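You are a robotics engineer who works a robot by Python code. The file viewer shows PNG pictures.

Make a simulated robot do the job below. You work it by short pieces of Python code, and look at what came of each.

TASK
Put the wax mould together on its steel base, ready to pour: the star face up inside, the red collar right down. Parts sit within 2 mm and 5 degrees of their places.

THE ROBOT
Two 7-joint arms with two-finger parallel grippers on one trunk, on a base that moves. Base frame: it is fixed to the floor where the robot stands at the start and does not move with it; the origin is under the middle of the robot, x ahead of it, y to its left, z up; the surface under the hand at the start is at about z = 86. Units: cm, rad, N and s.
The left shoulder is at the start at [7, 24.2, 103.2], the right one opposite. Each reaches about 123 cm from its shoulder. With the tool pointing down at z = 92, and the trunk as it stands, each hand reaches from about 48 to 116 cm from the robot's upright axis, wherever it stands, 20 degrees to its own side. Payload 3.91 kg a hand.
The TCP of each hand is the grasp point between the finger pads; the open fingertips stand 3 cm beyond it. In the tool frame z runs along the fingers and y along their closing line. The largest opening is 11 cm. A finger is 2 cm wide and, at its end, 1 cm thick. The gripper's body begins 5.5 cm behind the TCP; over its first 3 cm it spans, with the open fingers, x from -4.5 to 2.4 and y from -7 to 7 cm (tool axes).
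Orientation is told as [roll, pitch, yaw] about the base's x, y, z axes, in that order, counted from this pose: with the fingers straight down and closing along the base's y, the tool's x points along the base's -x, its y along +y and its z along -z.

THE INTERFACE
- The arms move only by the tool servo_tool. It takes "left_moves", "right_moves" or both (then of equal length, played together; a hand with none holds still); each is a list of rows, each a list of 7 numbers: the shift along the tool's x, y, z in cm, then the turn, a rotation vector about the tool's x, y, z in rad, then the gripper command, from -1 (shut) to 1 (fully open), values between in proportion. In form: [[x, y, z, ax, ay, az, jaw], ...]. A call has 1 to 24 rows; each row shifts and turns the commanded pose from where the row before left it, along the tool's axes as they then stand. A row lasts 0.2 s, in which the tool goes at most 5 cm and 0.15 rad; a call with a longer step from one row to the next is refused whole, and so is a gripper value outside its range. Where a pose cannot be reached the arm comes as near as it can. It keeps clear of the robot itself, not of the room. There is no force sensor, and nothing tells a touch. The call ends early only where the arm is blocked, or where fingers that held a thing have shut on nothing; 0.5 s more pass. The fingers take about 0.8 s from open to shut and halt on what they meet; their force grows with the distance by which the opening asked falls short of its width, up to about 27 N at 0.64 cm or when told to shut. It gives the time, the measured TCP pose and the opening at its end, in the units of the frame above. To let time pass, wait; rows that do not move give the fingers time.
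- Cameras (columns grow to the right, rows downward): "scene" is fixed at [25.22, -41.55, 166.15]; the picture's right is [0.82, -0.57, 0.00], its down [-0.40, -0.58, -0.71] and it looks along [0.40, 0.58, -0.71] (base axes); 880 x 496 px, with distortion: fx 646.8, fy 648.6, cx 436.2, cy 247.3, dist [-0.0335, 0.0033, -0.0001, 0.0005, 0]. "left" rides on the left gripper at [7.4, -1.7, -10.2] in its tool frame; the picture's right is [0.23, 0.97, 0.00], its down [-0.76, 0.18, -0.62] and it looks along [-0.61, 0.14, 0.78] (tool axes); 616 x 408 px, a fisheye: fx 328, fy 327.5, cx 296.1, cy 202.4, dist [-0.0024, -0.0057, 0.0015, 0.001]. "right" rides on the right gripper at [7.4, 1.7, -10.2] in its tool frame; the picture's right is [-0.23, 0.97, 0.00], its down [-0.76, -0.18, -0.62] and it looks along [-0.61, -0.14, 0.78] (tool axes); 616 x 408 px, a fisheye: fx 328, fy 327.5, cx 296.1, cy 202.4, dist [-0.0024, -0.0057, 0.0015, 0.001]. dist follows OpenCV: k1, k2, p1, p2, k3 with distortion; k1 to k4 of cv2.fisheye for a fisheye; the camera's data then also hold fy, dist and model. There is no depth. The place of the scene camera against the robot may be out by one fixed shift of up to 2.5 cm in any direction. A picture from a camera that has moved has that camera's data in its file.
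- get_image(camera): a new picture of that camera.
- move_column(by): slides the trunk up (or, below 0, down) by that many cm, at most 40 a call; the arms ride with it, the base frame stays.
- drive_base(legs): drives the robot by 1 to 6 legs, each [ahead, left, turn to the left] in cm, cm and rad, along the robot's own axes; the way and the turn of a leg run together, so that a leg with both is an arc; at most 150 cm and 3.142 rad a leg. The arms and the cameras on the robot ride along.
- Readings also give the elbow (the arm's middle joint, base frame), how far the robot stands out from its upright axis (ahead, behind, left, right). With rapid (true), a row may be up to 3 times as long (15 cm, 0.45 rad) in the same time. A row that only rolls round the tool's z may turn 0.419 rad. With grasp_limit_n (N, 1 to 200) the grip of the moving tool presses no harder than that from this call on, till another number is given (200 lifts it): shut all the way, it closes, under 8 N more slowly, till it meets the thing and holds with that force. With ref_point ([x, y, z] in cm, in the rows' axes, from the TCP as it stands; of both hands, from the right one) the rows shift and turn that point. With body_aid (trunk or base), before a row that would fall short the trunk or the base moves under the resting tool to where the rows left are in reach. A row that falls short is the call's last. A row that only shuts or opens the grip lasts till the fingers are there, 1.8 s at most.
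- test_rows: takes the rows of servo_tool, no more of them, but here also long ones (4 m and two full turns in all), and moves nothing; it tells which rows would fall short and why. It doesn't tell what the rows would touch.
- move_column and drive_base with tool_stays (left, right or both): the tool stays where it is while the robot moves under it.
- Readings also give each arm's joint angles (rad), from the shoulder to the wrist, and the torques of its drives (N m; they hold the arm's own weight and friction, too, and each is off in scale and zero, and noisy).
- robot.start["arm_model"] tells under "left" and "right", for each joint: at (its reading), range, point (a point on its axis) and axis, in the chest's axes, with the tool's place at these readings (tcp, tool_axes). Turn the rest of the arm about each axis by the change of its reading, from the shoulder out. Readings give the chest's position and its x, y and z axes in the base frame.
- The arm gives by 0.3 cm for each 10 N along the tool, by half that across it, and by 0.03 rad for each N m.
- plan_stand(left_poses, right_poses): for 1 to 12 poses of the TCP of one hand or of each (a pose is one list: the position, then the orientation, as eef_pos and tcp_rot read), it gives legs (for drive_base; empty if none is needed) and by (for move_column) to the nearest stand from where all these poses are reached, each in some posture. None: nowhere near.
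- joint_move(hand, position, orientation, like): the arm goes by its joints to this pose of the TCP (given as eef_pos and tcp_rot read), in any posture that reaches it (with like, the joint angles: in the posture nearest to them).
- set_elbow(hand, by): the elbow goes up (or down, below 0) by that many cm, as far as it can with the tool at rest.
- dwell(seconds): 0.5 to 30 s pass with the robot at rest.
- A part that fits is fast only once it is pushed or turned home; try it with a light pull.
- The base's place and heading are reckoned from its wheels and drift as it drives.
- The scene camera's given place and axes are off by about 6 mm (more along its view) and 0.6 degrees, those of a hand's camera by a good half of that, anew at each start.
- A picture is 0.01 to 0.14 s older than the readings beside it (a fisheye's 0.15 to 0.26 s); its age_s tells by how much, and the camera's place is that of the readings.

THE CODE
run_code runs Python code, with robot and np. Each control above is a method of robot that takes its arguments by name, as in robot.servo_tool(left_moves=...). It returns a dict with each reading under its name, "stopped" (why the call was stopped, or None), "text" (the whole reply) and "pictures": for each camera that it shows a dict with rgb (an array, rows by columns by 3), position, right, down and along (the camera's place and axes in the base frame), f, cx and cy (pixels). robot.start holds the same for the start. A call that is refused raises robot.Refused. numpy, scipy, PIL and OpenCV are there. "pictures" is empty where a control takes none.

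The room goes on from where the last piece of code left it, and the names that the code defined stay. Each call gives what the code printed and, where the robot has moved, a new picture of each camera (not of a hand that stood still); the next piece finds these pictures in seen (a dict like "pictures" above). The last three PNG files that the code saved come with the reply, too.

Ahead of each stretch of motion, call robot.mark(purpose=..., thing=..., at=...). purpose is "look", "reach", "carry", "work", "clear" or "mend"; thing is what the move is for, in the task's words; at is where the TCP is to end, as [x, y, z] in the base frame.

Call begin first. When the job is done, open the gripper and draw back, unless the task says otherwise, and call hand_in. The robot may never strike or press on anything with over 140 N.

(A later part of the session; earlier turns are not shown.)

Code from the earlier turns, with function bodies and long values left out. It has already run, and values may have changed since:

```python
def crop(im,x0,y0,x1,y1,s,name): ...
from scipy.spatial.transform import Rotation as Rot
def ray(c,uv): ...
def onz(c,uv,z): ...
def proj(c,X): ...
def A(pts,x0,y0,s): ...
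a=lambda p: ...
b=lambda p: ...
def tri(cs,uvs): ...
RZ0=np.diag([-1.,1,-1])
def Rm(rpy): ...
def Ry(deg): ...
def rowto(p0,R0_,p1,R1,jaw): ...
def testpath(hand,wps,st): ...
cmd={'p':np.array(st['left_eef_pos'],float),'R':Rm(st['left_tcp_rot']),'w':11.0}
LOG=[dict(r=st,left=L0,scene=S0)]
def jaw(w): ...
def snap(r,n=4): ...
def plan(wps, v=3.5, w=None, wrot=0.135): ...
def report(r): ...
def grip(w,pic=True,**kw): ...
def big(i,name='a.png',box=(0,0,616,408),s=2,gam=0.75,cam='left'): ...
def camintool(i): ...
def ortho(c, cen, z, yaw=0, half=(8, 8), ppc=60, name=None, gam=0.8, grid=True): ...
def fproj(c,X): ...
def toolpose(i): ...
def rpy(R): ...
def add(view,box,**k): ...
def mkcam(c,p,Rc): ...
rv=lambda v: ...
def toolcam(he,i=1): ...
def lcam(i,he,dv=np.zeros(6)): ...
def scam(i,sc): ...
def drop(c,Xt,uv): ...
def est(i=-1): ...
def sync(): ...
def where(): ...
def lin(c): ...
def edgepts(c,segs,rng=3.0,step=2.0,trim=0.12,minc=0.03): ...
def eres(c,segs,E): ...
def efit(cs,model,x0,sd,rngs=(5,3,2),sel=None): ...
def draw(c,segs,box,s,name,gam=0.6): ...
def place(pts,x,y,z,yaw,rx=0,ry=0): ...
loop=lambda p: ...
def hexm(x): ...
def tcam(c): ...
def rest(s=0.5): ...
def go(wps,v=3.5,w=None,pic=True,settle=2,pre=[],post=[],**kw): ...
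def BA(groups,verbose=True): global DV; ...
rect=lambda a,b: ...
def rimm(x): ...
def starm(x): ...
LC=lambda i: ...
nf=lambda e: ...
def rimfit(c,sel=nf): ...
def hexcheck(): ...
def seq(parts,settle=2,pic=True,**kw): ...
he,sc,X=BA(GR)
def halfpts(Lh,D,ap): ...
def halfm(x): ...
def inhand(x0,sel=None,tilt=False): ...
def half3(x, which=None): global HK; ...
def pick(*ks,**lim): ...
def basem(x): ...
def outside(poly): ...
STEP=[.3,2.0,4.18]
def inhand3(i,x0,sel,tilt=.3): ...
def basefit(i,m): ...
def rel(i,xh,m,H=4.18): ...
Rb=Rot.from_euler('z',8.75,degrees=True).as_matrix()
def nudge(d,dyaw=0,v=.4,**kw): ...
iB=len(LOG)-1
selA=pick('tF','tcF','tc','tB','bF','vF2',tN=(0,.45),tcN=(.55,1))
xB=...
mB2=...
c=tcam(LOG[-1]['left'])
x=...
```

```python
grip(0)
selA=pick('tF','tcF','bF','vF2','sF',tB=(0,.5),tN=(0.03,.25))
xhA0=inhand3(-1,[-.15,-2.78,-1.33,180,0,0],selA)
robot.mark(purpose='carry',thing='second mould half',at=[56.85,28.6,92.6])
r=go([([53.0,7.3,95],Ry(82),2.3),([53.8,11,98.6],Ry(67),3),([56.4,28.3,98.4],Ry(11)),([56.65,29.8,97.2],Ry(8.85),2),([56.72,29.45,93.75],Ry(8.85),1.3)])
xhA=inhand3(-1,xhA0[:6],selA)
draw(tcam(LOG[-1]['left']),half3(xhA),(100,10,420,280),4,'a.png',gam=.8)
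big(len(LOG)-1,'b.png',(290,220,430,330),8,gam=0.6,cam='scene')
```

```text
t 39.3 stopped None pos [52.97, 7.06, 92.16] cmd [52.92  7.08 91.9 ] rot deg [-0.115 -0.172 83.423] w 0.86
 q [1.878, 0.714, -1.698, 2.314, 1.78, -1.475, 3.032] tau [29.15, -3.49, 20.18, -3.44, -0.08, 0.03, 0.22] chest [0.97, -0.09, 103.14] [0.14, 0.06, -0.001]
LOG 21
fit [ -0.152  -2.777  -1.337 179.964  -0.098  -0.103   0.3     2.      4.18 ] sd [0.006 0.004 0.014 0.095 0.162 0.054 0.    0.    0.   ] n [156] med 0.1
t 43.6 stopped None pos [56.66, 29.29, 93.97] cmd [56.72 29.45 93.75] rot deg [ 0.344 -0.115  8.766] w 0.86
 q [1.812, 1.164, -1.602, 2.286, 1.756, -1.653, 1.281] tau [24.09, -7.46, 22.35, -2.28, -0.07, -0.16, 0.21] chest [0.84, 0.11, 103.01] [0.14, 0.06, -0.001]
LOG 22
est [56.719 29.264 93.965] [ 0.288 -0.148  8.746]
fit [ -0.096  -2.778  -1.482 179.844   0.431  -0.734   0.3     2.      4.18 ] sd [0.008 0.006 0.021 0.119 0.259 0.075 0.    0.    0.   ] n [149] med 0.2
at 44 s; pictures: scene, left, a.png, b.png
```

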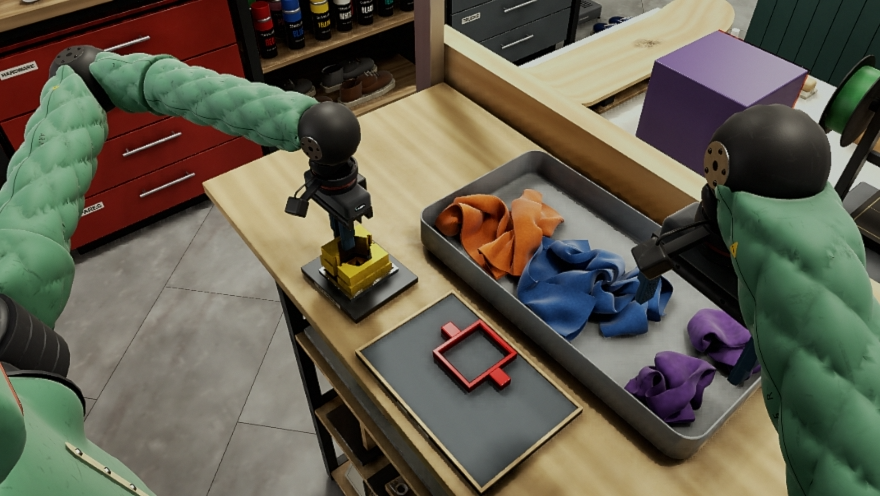

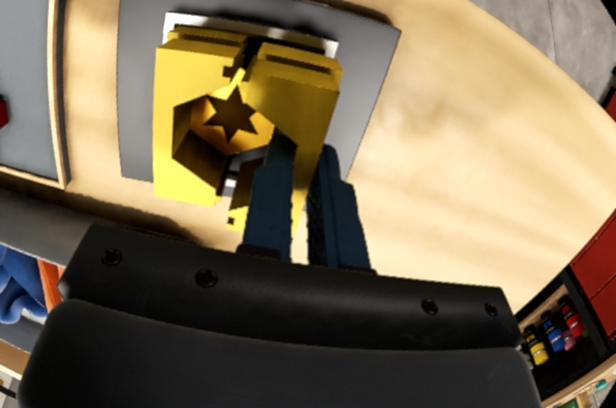

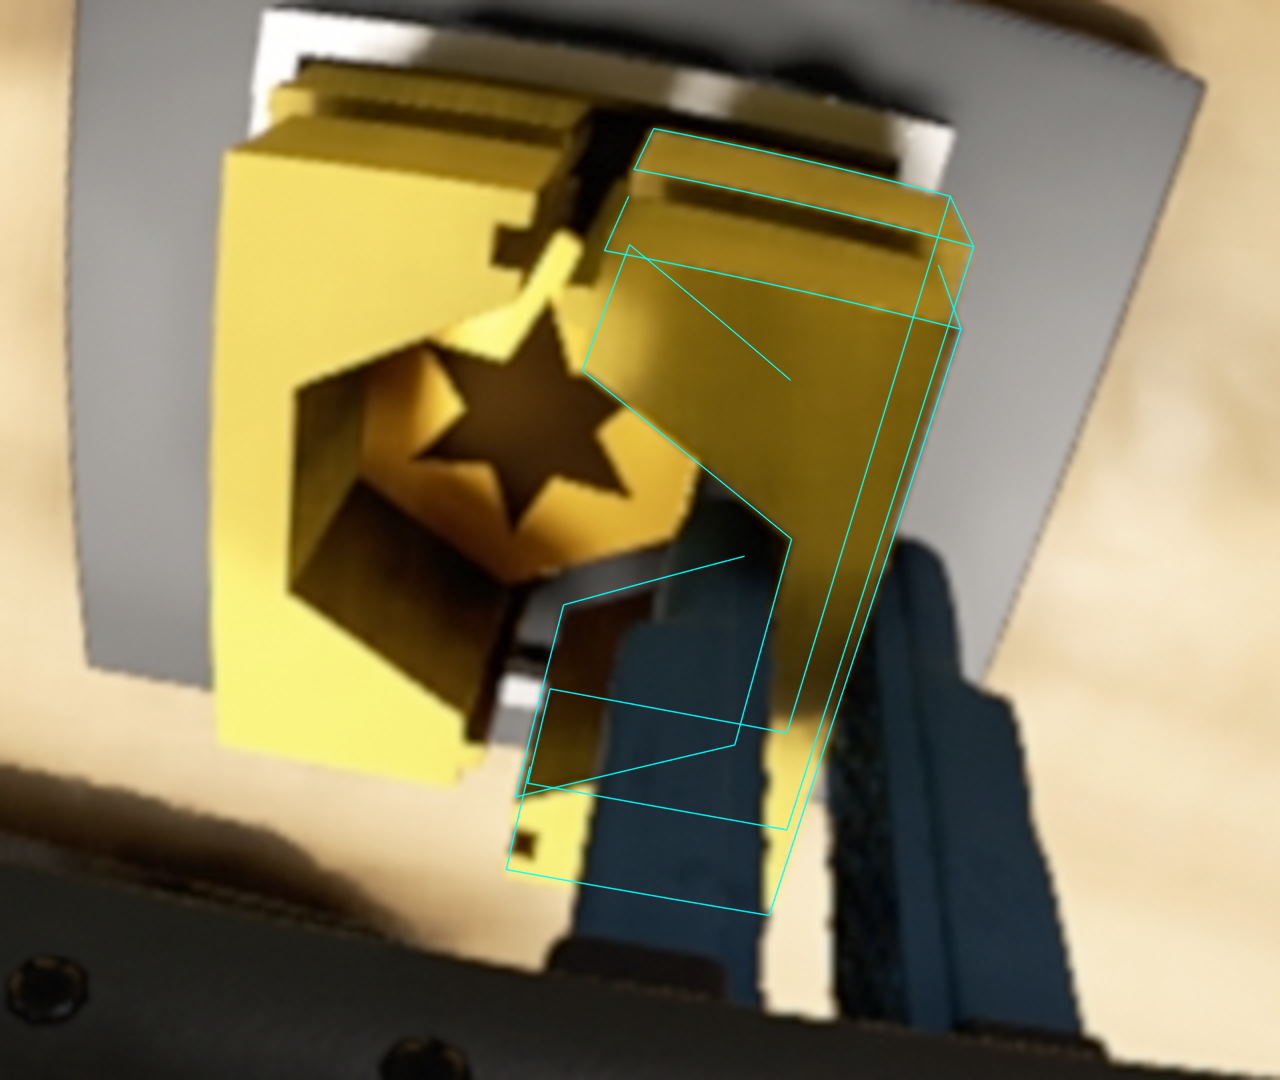

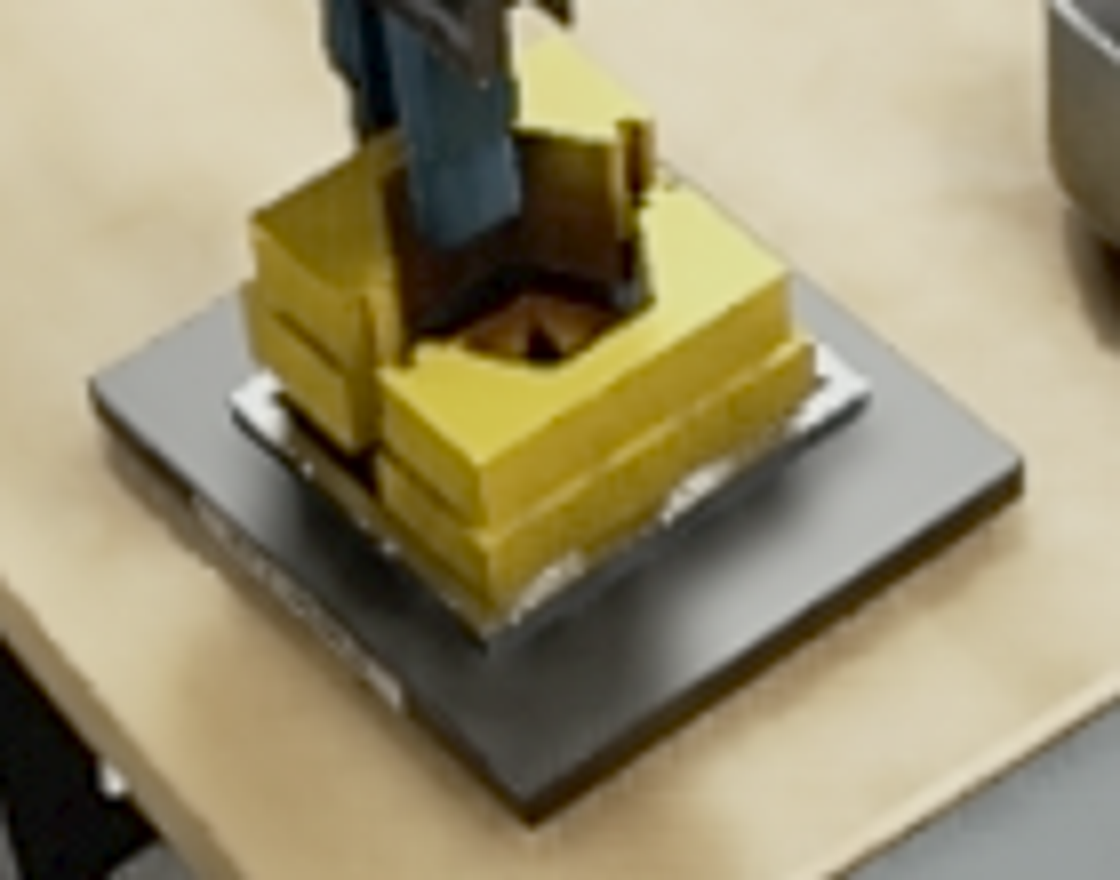

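```python
selA2=lambda e:pick('tcF','bF','tF',tB=(0,.5),tN=(0.03,.25),tcN=(0,.33))(e) or (HK[e[0]]=='tN' and e[1]>.74) or (HK[e[0]]=='tB' and e[1]>.75)
selB2=pick('tN','tcN','tc','tcF','tF','tB')
for i in (21,22): inhand3(i,xhA0[:6],selA2,tilt=.1)
xhA=np.array([-.14,-2.778,-1.365,179.95,0,-.15])
def relAB(i):
    c=tcam(LOG[i]['left']);p,R=est(i);Rh=R@RZ0
    x0=[*(Rh.T@(np.array([57.12,25.8,91.2])-p)),8.6-rpy(R)[2],-rpy(R)[0],-rpy(R)[1]]
    xB=efit([c],half3,[*x0,*STEP],[1,1,1,3,.05,.05,1e-4,1e-4,1e-4],rngs=(4,2,1.2),sel=[selB2])
    E=lambda x:Rot.from_euler('xyz',[x[4],x[5],x[3]],degrees=True).as_matrix()
    t=E(xB).T@(xhA[:3]-xB[:3]);Rr=E(xB).T@E(xhA)@Rot.from_euler('z',180,degrees=True).as_matrix()
    print('A rel B top',t,'bottom',t-4.18*Rr[:,2]+[0,0,4.18],'rpy',Rot.from_matrix(Rr).as_euler('xyz',degrees=True));return xB
xB=relAB(22)
s=scam(22,sc)
sB=efit([s],half3,[57.12,25.8,91.2,8.6,0,0,*STEP],[1,1,1e-3,3,.01,.01,1e-4,1e-4,1e-4],rngs=(1.5,1.2),sel=[selB2])
sA=efit([s],half3,[57.05,26.45,92.6,188.7,0,0,*STEP],[1,1,1e-3,.1,.01,.01,1e-4,1e-4,1e-4],rngs=(1.5,1.2),sel=[pick('bF',tB=(0,.35),tcN=(0,.7),tN=(.3,1))])
print(Rb.T@(sA[:3]-sB[:3]))
draw(s,half3(sA)+half3(sB)[:6],(310,215,400,305),12,'b.png')
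draw(tcam(LOG[22]['left']),half3([*xhA,*STEP])+half3(xB)[:6],(140,10,360,250),5,'a.png',gam=.8)
```

```text
fit [ -0.152  -2.781  -1.342 179.832  -0.038  -0.115   0.3     2.      4.18 ] sd [0.005 0.004 0.011 0.069 0.119 0.042 0.    0.    0.   ] n [140] med 0.1
fit [ -0.135  -2.793  -1.386 179.952  -0.065  -0.464   0.3     2.      4.18 ] sd [0.007 0.004 0.017 0.07  0.105 0.061 0.    0.    0.   ] n [134] med 0.21
fit [-0.155 -3.643 -2.749 -0.209 -0.3    0.138  0.3    2.     4.18 ] sd [0.005 0.004 0.01  0.062 0.051 0.049 0.    0.    0.   ] n [169] med 0.1
A rel B top [0.009 0.858 1.388] bottom [0.008 0.879 1.388] rpy [0.3   0.011 0.159]
fit [57.101 25.844 91.2    8.457  0.     0.     0.3    2.     4.18 ] sd [0.016 0.013 0.001 0.389 0.01  0.01  0.    0.    0.   ] n [45] med 0.1
fit [ 56.99   26.579  92.6   188.697  -0.      0.      0.3     2.      4.18 ] sd [0.02  0.027 0.001 0.099 0.01  0.01  0.    0.    0.   ] n [18] med 0.06
[0.002 0.744 1.4  ]
at 44 s; pictures: b.png, a.png
```

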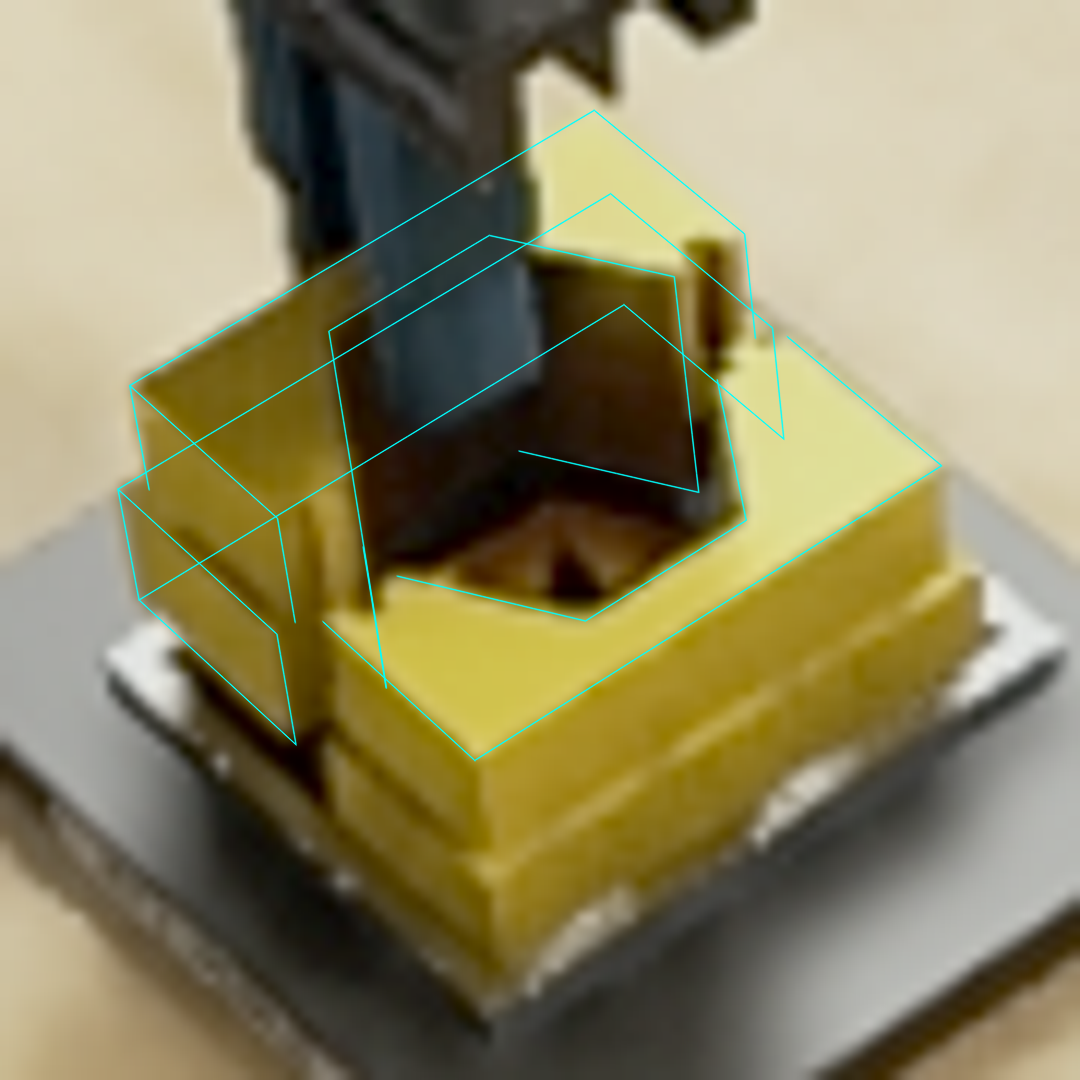

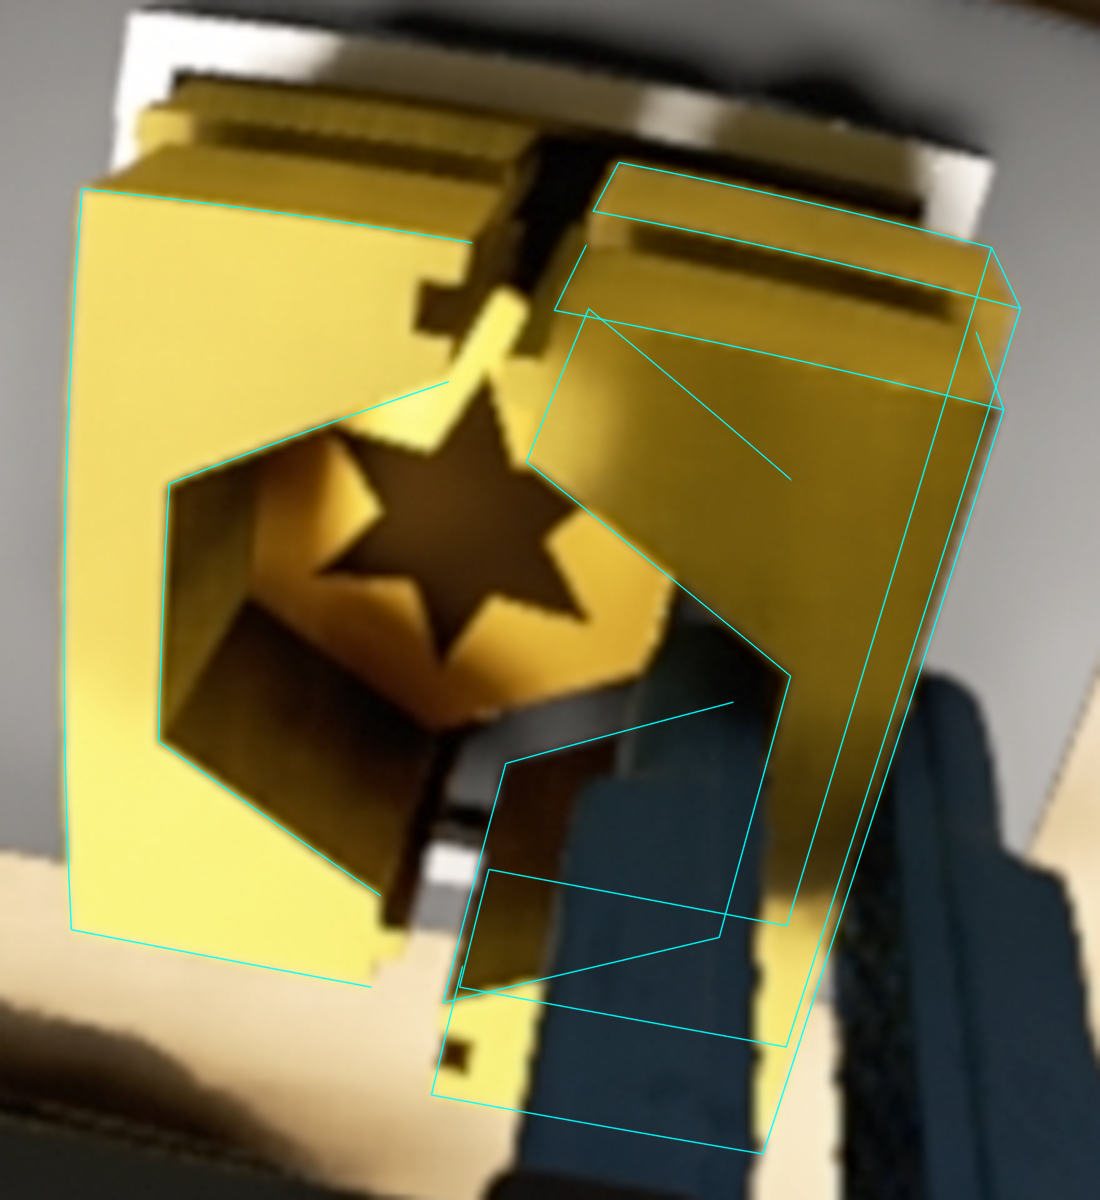

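```python
nudge([0,-.5,-.08],v=.25)
relAB(-1);
```

```text
t 44.9 stopped None pos [56.63, 28.86, 93.88] cmd [56.796 28.956 93.67 ] rot deg [ 0.401 -0.057  8.766] w 0.86
 q [1.808, 1.154, -1.6, 2.288, 1.754, -1.651, 1.292] tau [24.11, -6.95, 21.63, -2.13, -0.01, 0.16, 0.23] chest [0.84, 0.12, 103.01] [0.14, 0.06, -0.001]
LOG 23
est [56.692 28.852 93.882] [ 0.397 -0.073  8.784]
fit [-0.071 -3.079 -2.656 -0.165 -0.414  0.065  0.3    2.     4.18 ] sd [0.005 0.004 0.01  0.061 0.053 0.049 0.    0.    0.   ] n [169] med 0.11
A rel B top [-0.072  0.291  1.293] bottom [-0.078  0.321  1.293] rpy [0.414 0.084 0.115]
at 45 s; pictures: scene, left
```

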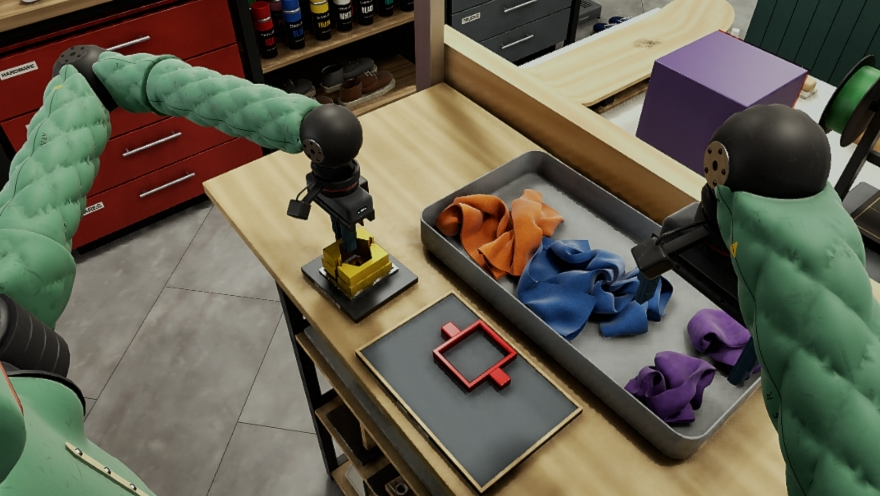

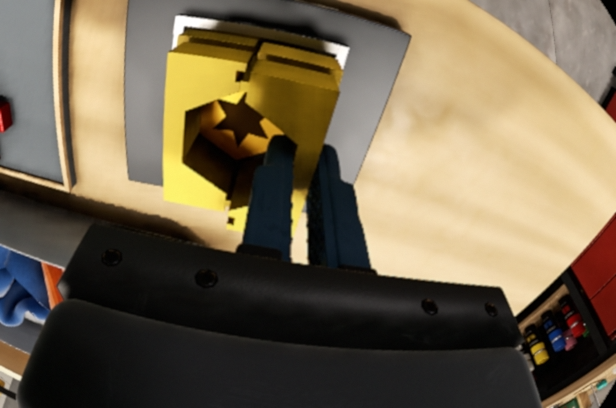

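```python
p0=cmd['p'].copy()
seq([([(p0+Rb@[.085,0,0],cmd['R'])],.2,None),([(p0+Rb@[.085,-.02,0],cmd['R'])],.2,None),([(p0+Rb@[.085,-.2,-.03],cmd['R'])],.2,None)])
relAB(-1);
big(len(LOG)-1,'a.png',(140,10,360,250),5,gam=.7)
```

```text
t 46.0 stopped None pos [56.93, 28.73, 93.87] cmd [56.91  28.771 93.64 ] rot deg [ 0.286 -0.115  8.766] w 0.86
 q [1.806, 1.152, -1.6, 2.285, 1.752, -1.649, 1.292] tau [24.24, -6.49, 21.23, -2.64, -0.04, 0.02, 0.16] chest [0.84, 0.1, 103.01] [0.14, 0.06, -0.001]
LOG 24
est [56.947 28.676 93.838] [ 0.255 -0.09   8.782]
fit [-0.183 -2.941 -2.598 -0.2   -0.282  0.059  0.3    2.     4.18 ] sd [0.005 0.004 0.011 0.065 0.059 0.059 0.    0.    0.   ] n [170] med 0.11
A rel B top [0.041 0.157 1.234] bottom [0.034 0.178 1.234] rpy [0.281 0.09  0.151]
at 46 s; pictures: scene, a.png
```

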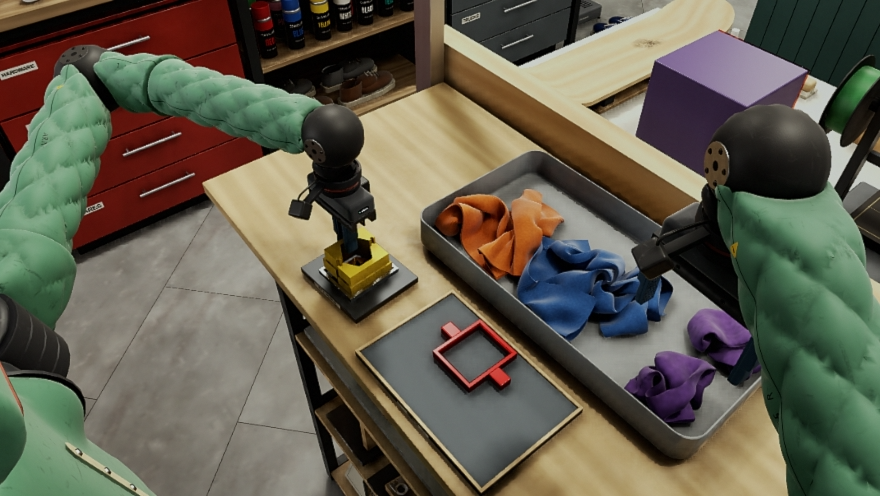

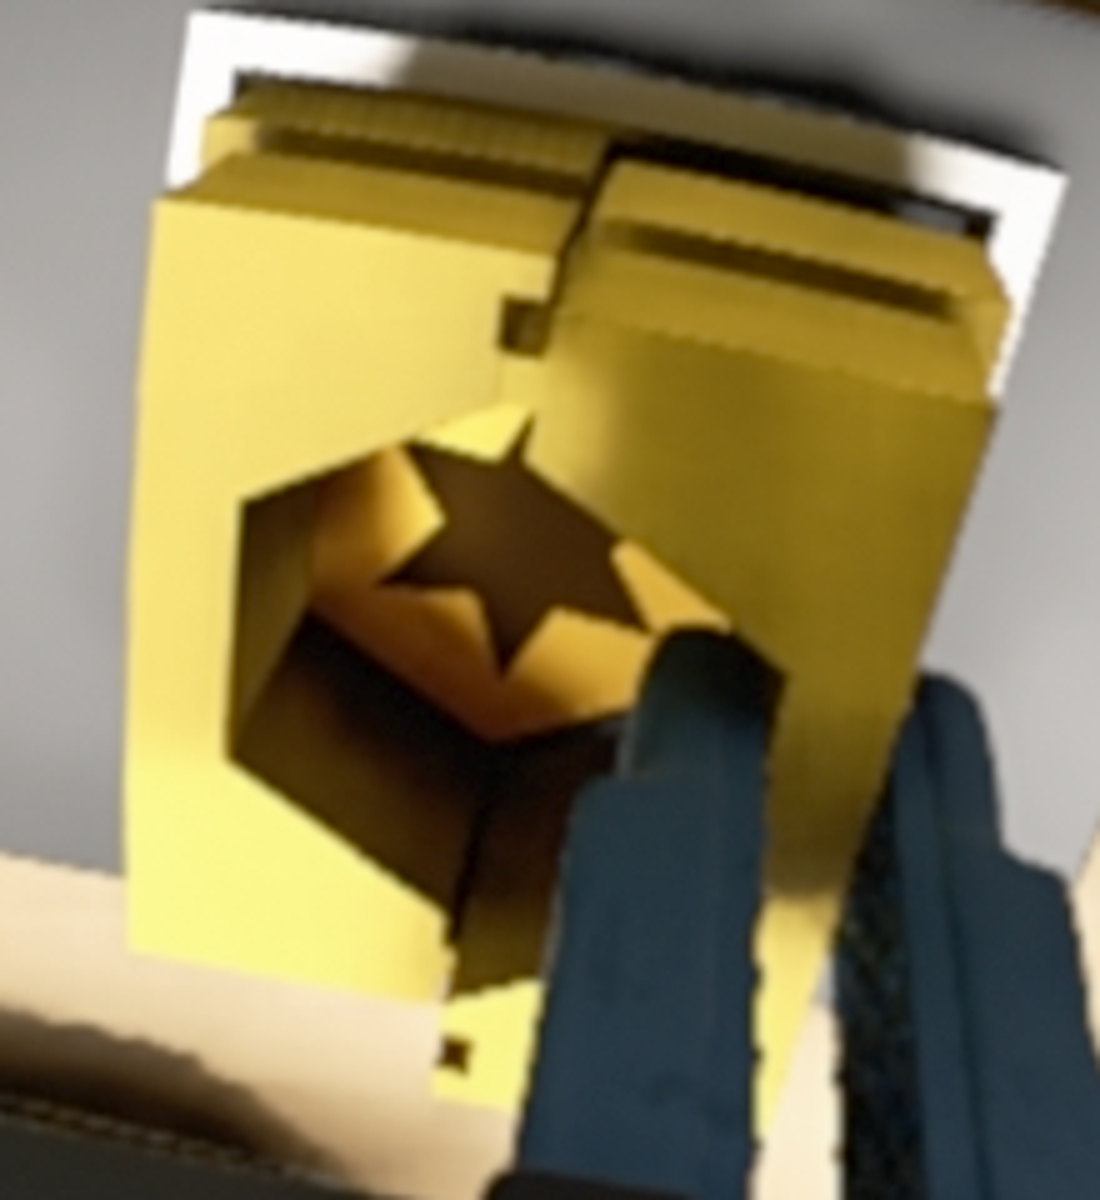

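```python
p0=cmd['p'].copy()
go([(p0+Rb@[0,-.03,-.35],cmd['R'],.3),(p0+Rb@[0,-.09,-.65],cmd['R'],.3)])
relAB(-1);
```

```text
t 47.4 stopped None pos [56.92, 28.57, 93.19] cmd [56.924 28.682 92.99 ] rot deg [ 0.286 -0.115  8.766] w 0.86
 q [1.796, 1.15, -1.604, 2.286, 1.744, -1.642, 1.295] tau [23.93, -7.04, 21.98, -2.49, -0.08, 0.01, 0.13] chest [0.84, 0.1, 103.01] [0.14, 0.06, -0.001]
LOG 25
est [56.93  28.567 93.125] [ 0.279 -0.063  8.803]
fit [-0.121 -2.775 -2.049 -0.142 -0.31   0.034  0.3    2.     4.18 ] sd [0.005 0.004 0.011 0.063 0.062 0.057 0.    0.    0.   ] n [177] med 0.12
A rel B top [-0.02  -0.007  0.684] bottom [-0.028  0.015  0.684] rpy [0.31  0.116 0.093]
at 47 s; pictures: scene, left
```

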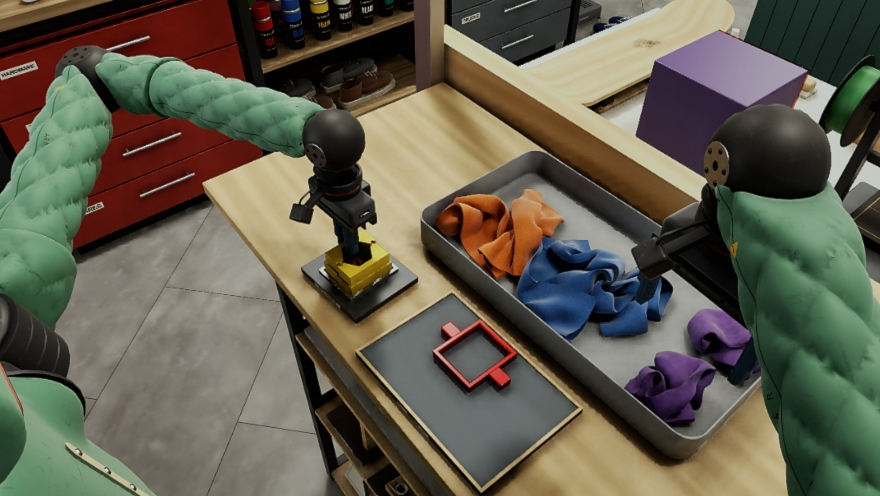

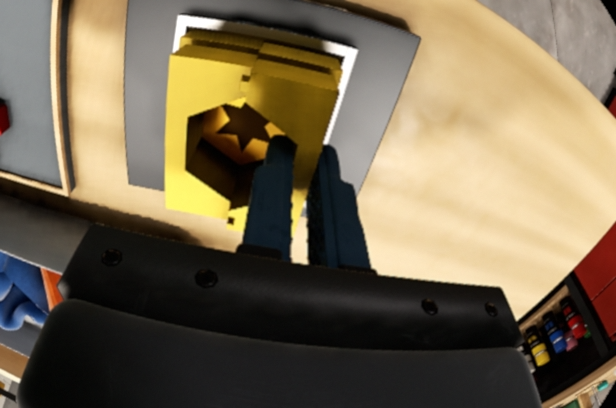

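```python
robot.mark(purpose='work',thing='second mould half',at=[56.9,28.6,92.45])
nudge([0,.02,-.88],v=.35)
relAB(-1);inhand3(-1,xhA,selA2,tilt=.1)
big(len(LOG)-1,'a.png',(140,10,360,250),5,gam=.7)
```

```text
t 48.7 stopped None pos [56.67, 28.67, 92.54] cmd [56.921 28.702 92.11 ] rot deg [ 0.115 -0.115  8.766] w 0.86
 q [1.785, 1.154, -1.606, 2.292, 1.731, -1.634, 1.295] tau [20.79, -7.86, 17.87, -1.12, 0.26, 0.49, 0.14] chest [0.79, 0.1, 103.02] [0.14, 0.06, -0.001]
LOG 26
est [56.809 28.607 92.524] [ 0.103 -0.151  8.788]
fit [-0.102 -2.813 -1.366 -0.094 -0.121  0.112  0.3    2.     4.18 ] sd [0.005 0.004 0.01  0.056 0.053 0.062 0.    0.    0.   ] n [179] med 0.1
A rel B top [-0.038  0.035  0.001] bottom [-0.041  0.044  0.001] rpy [0.121 0.038 0.044]
fit [ -0.068  -2.774  -1.501 180.057   0.008   0.41    0.3     2.      4.18 ] sd [0.011 0.005 0.021 0.073 0.098 0.183 0.    0.    0.   ] n [105] med 0.24
at 49 s; pictures: scene, left, a.png
```

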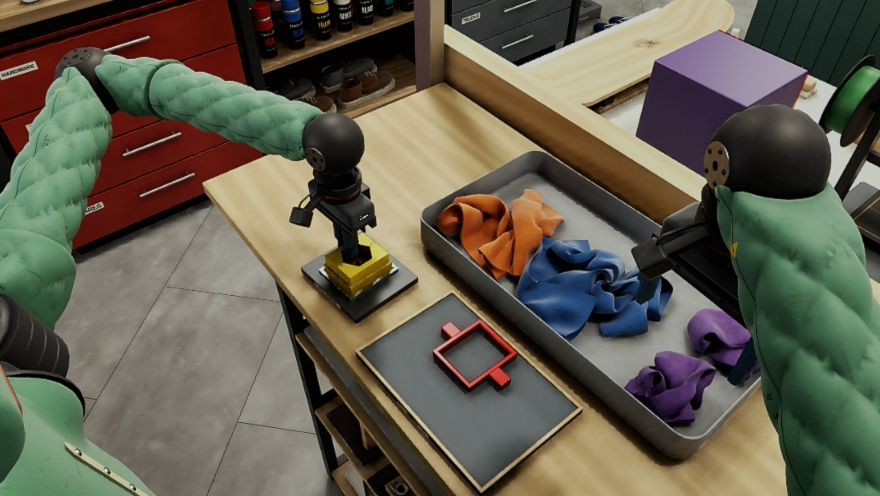

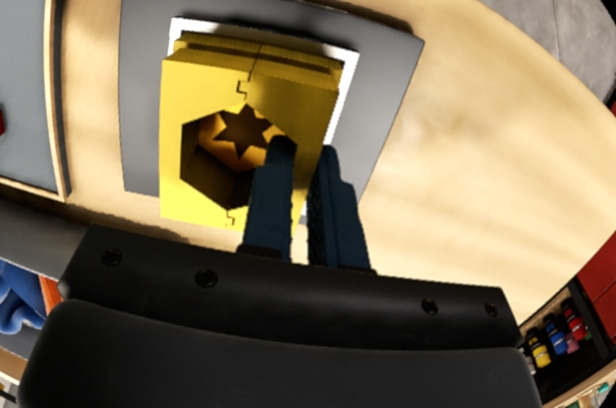

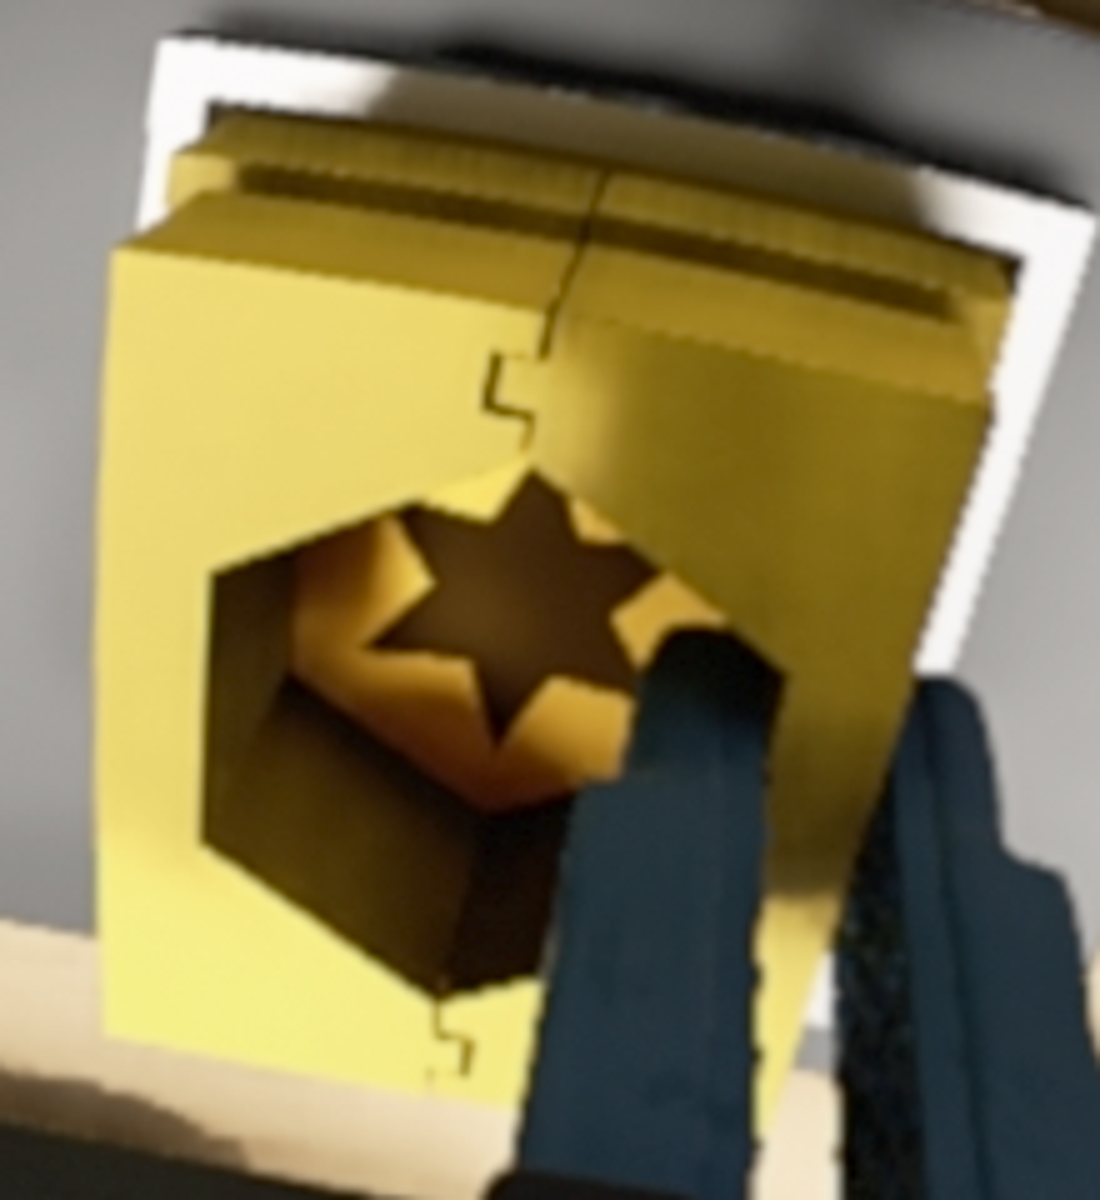

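```python
def colm(x):
    f=lambda pts,dz:place(np.c_[pts,np.full(4,dz)],*x[:6])
    return loop(f(rect(x[6],x[7]),0))+loop(f(rect(x[6]-x[8],x[7]-x[8]),0))+loop(f(rect(x[6],x[7]),-x[9]))+loop(f(rect(x[6]-x[10],x[7]-x[10]),-x[11]))
xc=efit([LC(11)],colm,[63.165,1.77,87.88,5,0,0,4.62,4.06,.55,1.2,.65,.15],[1,1,1e-3,2,1e-3,1e-3,.2,.2,.2,.001,.001,.001],rngs=(2,1.2),sel=[lambda e:e[0]<8])
draw(LC(11),colm(xc),(370,0,616,190),5,'a.png')
draw(lcam(19,he),colm(xc),(0,0,240,210),5,'b.png')
s=scam(0,sc)
# tub rim: straight line through two scene points, height from the hand views
for z in (91,92,93,94):
    q=onz(s,[(421,217),(674,436)],z);m=q[0]+(q[1]-q[0])*(2.3-q[0][1])/(q[1][1]-q[0][1]);print(z,q.ravel(),m,fproj(LC(11),m),fproj(lcam(19,he),q[0]+(q[1]-q[0])*(8-q[0][1])/(q[1][1]-q[0][1])))
print('tray outer corner',tri([s,LC(2),lcam(19,he),lcam(14,he)],[a([[535,48]]),A([[598,1098]],335,0,4),A([[209,382]],0,0,2),[(142,204)]]))
big(14,'c.png',(0,100,200,260),6,gam=.8)
```

```text
fit [63.181  1.772 87.88   5.272  0.     0.     4.662  4.071  0.52   1.2
  0.65   0.15 ] sd [0.003 0.002 0.001 0.039 0.001 0.001 0.003 0.002 0.003 0.001 0.001 0.001] n [348] med 0.15
91 [ 70.612  27.522  91.     74.994 -24.593  91.   ] [72.733  2.3   91.   ] [[592.079 146.675]] [[  9.042 144.268]]
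92 [ 70.041  26.605  92.     74.364 -24.815  92.   ] [72.084  2.3   92.   ] [[596.628 151.528]] [[  6.026 152.42 ]]
93 [ 69.469  25.688  93.     73.734 -25.036  93.   ] [71.435  2.3   93.   ] [[601.546 156.882]] [[  2.862 161.364]]
94 [ 68.897  24.77   94.     73.103 -25.258  94.   ] [70.787  2.3   94.   ] [[606.873 162.814]] [[ -0.446 171.204]]
tray outer corner (array([67.762, 14.39 , 86.908]), [0.151, 0.115, 0.136, 0.06])
at 49 s; pictures: a.png, b.png, c.png
```

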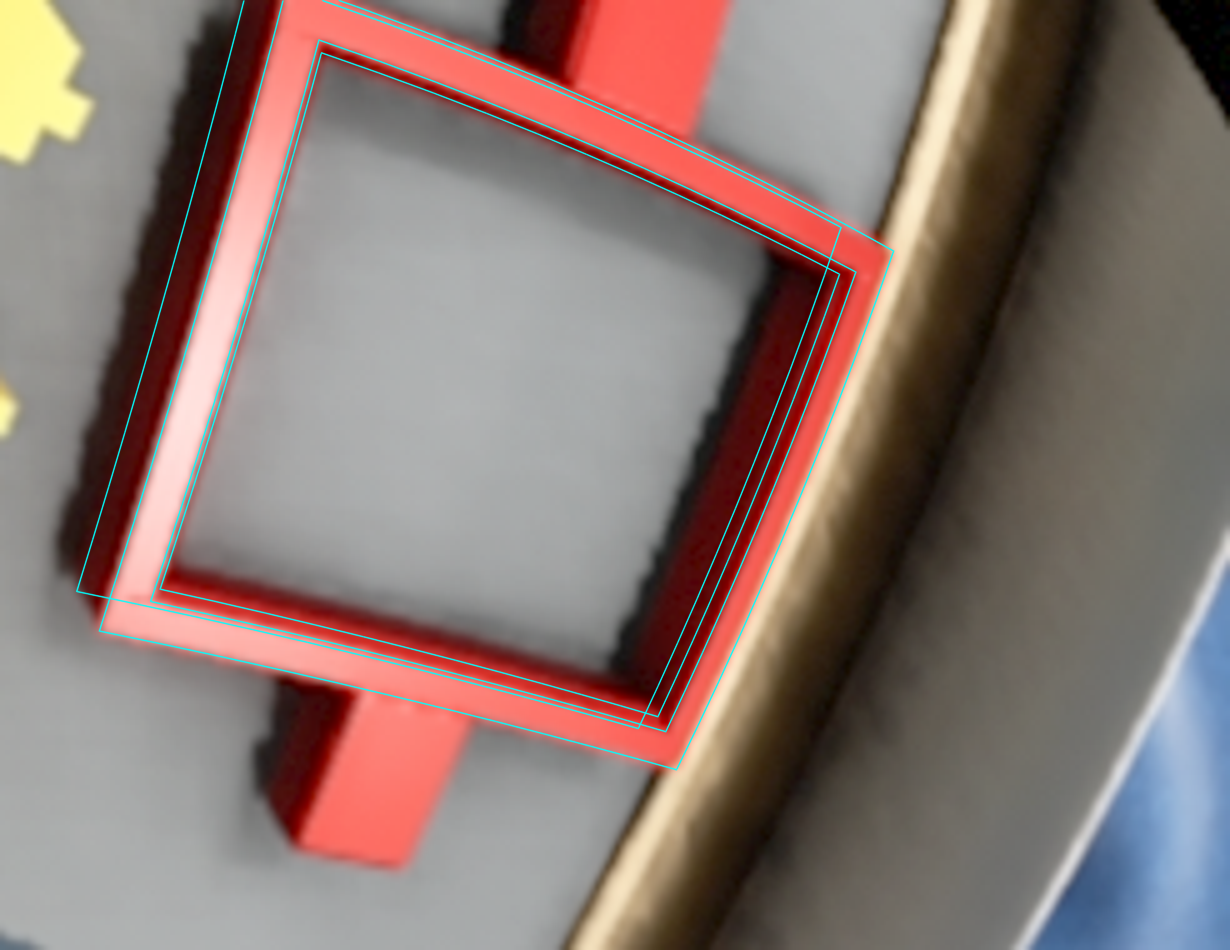

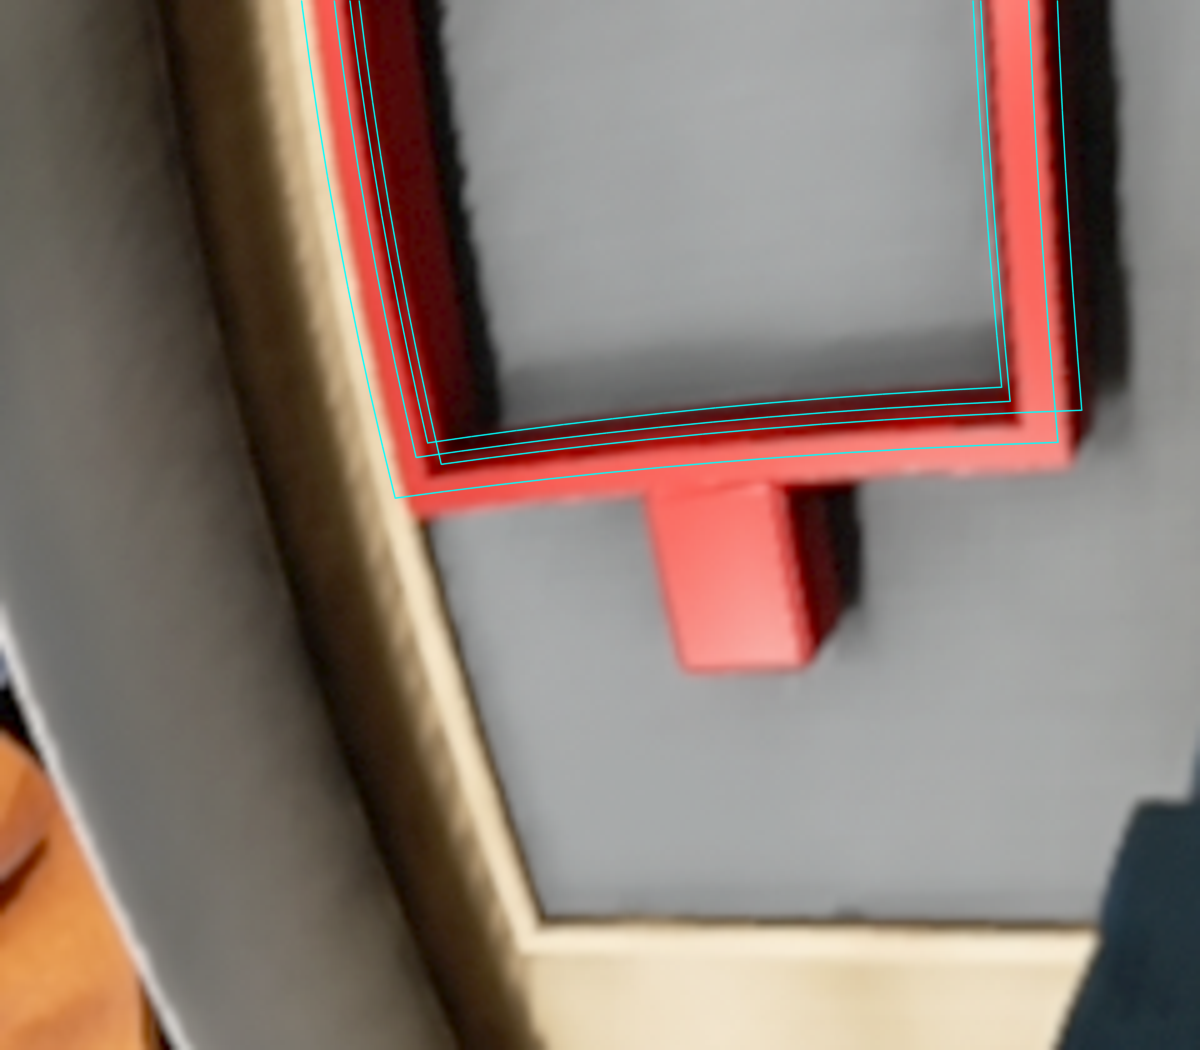

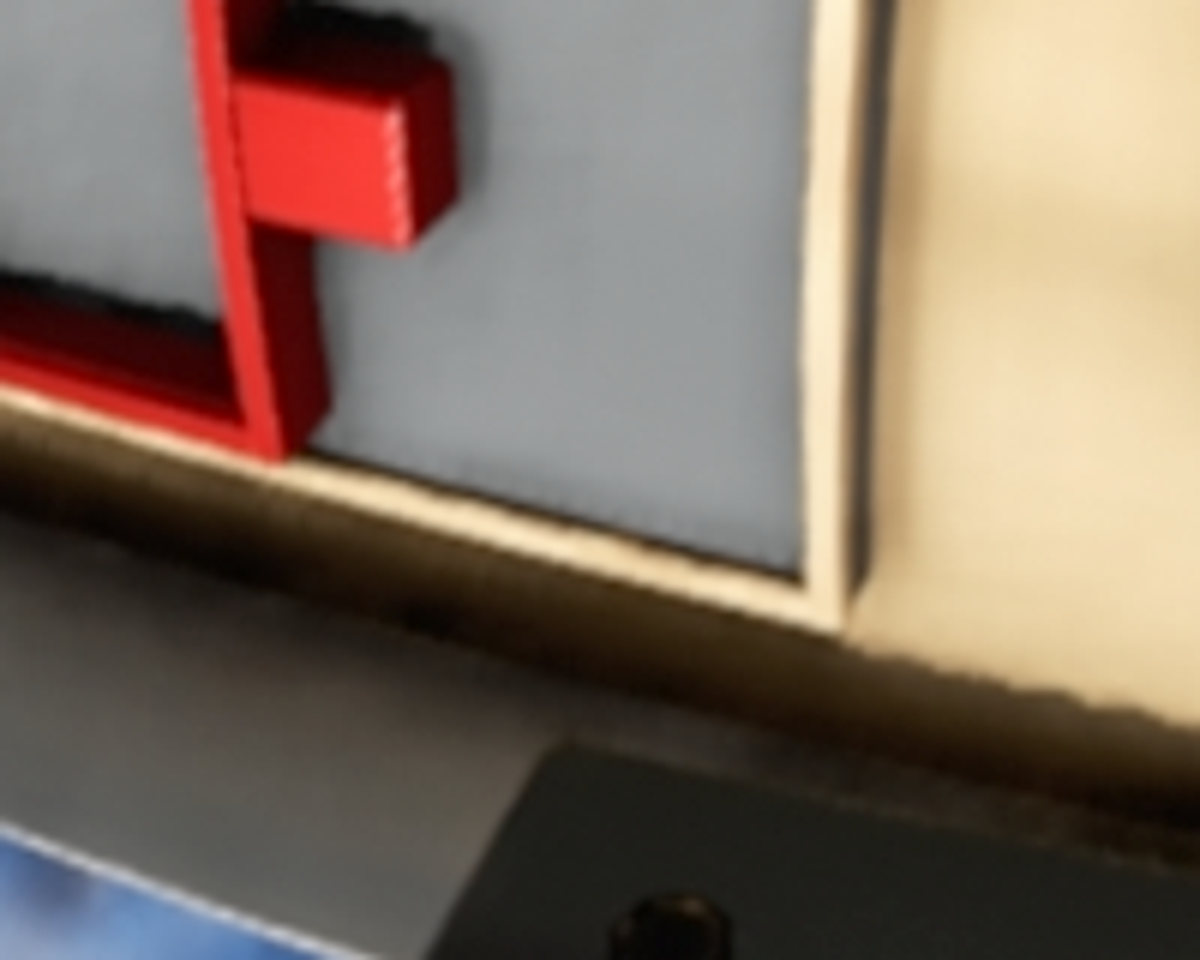

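```python
robot.mark(purpose='clear',thing='second mould half',at=[56.9,28.8,96])
grip(3.0);iM=len(LOG)-1
go([([56.95,28.85,95.6],Ry(8.8))],v=1.8,pic=False)
robot.mark(purpose='reach',thing='red collar',at=[63.1,1.75,90.1])
r=go([([58.3,22.5,96.5],Ry(-12),3.5),([62.9,2.8,95.5],Ry(-80)),([63.05,1.72,92.3],Ry(-84.9),1.8)],w=10.7)
COL=[4.66,4.07,.52,1.2,.68,.15]
c=tcam(LOG[-1]['left'])
big(iM,'b.png',(140,10,420,250),4,gam=.7)
draw(c,colm([0,0,-4.6,90,0,0,*COL]),(100,0,500,280),3,'a.png',gam=.8)
```

```text
t 49.7 stopped None pos [56.75, 28.53, 92.25] cmd [56.921 28.702 92.11 ] rot deg [ 0.115 -0.115  8.766] w 2.99
 q [1.782, 1.154, -1.607, 2.293, 1.728, -1.628, 1.297] tau [23.79, -6.12, 21.14, -1.71, -0.05, 0.0, 0.14] chest [0.82, 0.1, 103.01] [0.14, 0.06, -0.001]
LOG 27
t 50.5 stopped None pos [56.69, 28.4, 95.79] cmd [56.95 28.85 95.6 ] rot deg [ 0.115 -0.115  8.766] w 2.99
 q [1.829, 1.148, -1.585, 2.278, 1.785, -1.667, 1.293] tau [24.54, -7.61, 21.34, -3.75, 0.02, -0.27, 0.19] chest [0.69, 0.08, 103.08] [0.14, 0.06, -0.001]
t 54.8 stopped None pos [62.92, 1.42, 92.55] cmd [63.05  1.72 92.3 ] rot deg [  0.      0.344 -84.626] w 10.72
 q [1.7, 0.581, -1.532, 2.059, 1.707, -1.621, 0.005] tau [36.0, -1.97, 23.41, -1.18, 0.03, -0.29, 0.12] chest [1.03, -0.18, 103.05] [0.14, 0.06, -0.001]
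LOG 28
est [62.972  1.461 92.483] [ -0.049   0.41  -84.693]
at 55 s; pictures: scene, left, b.png, a.png
```

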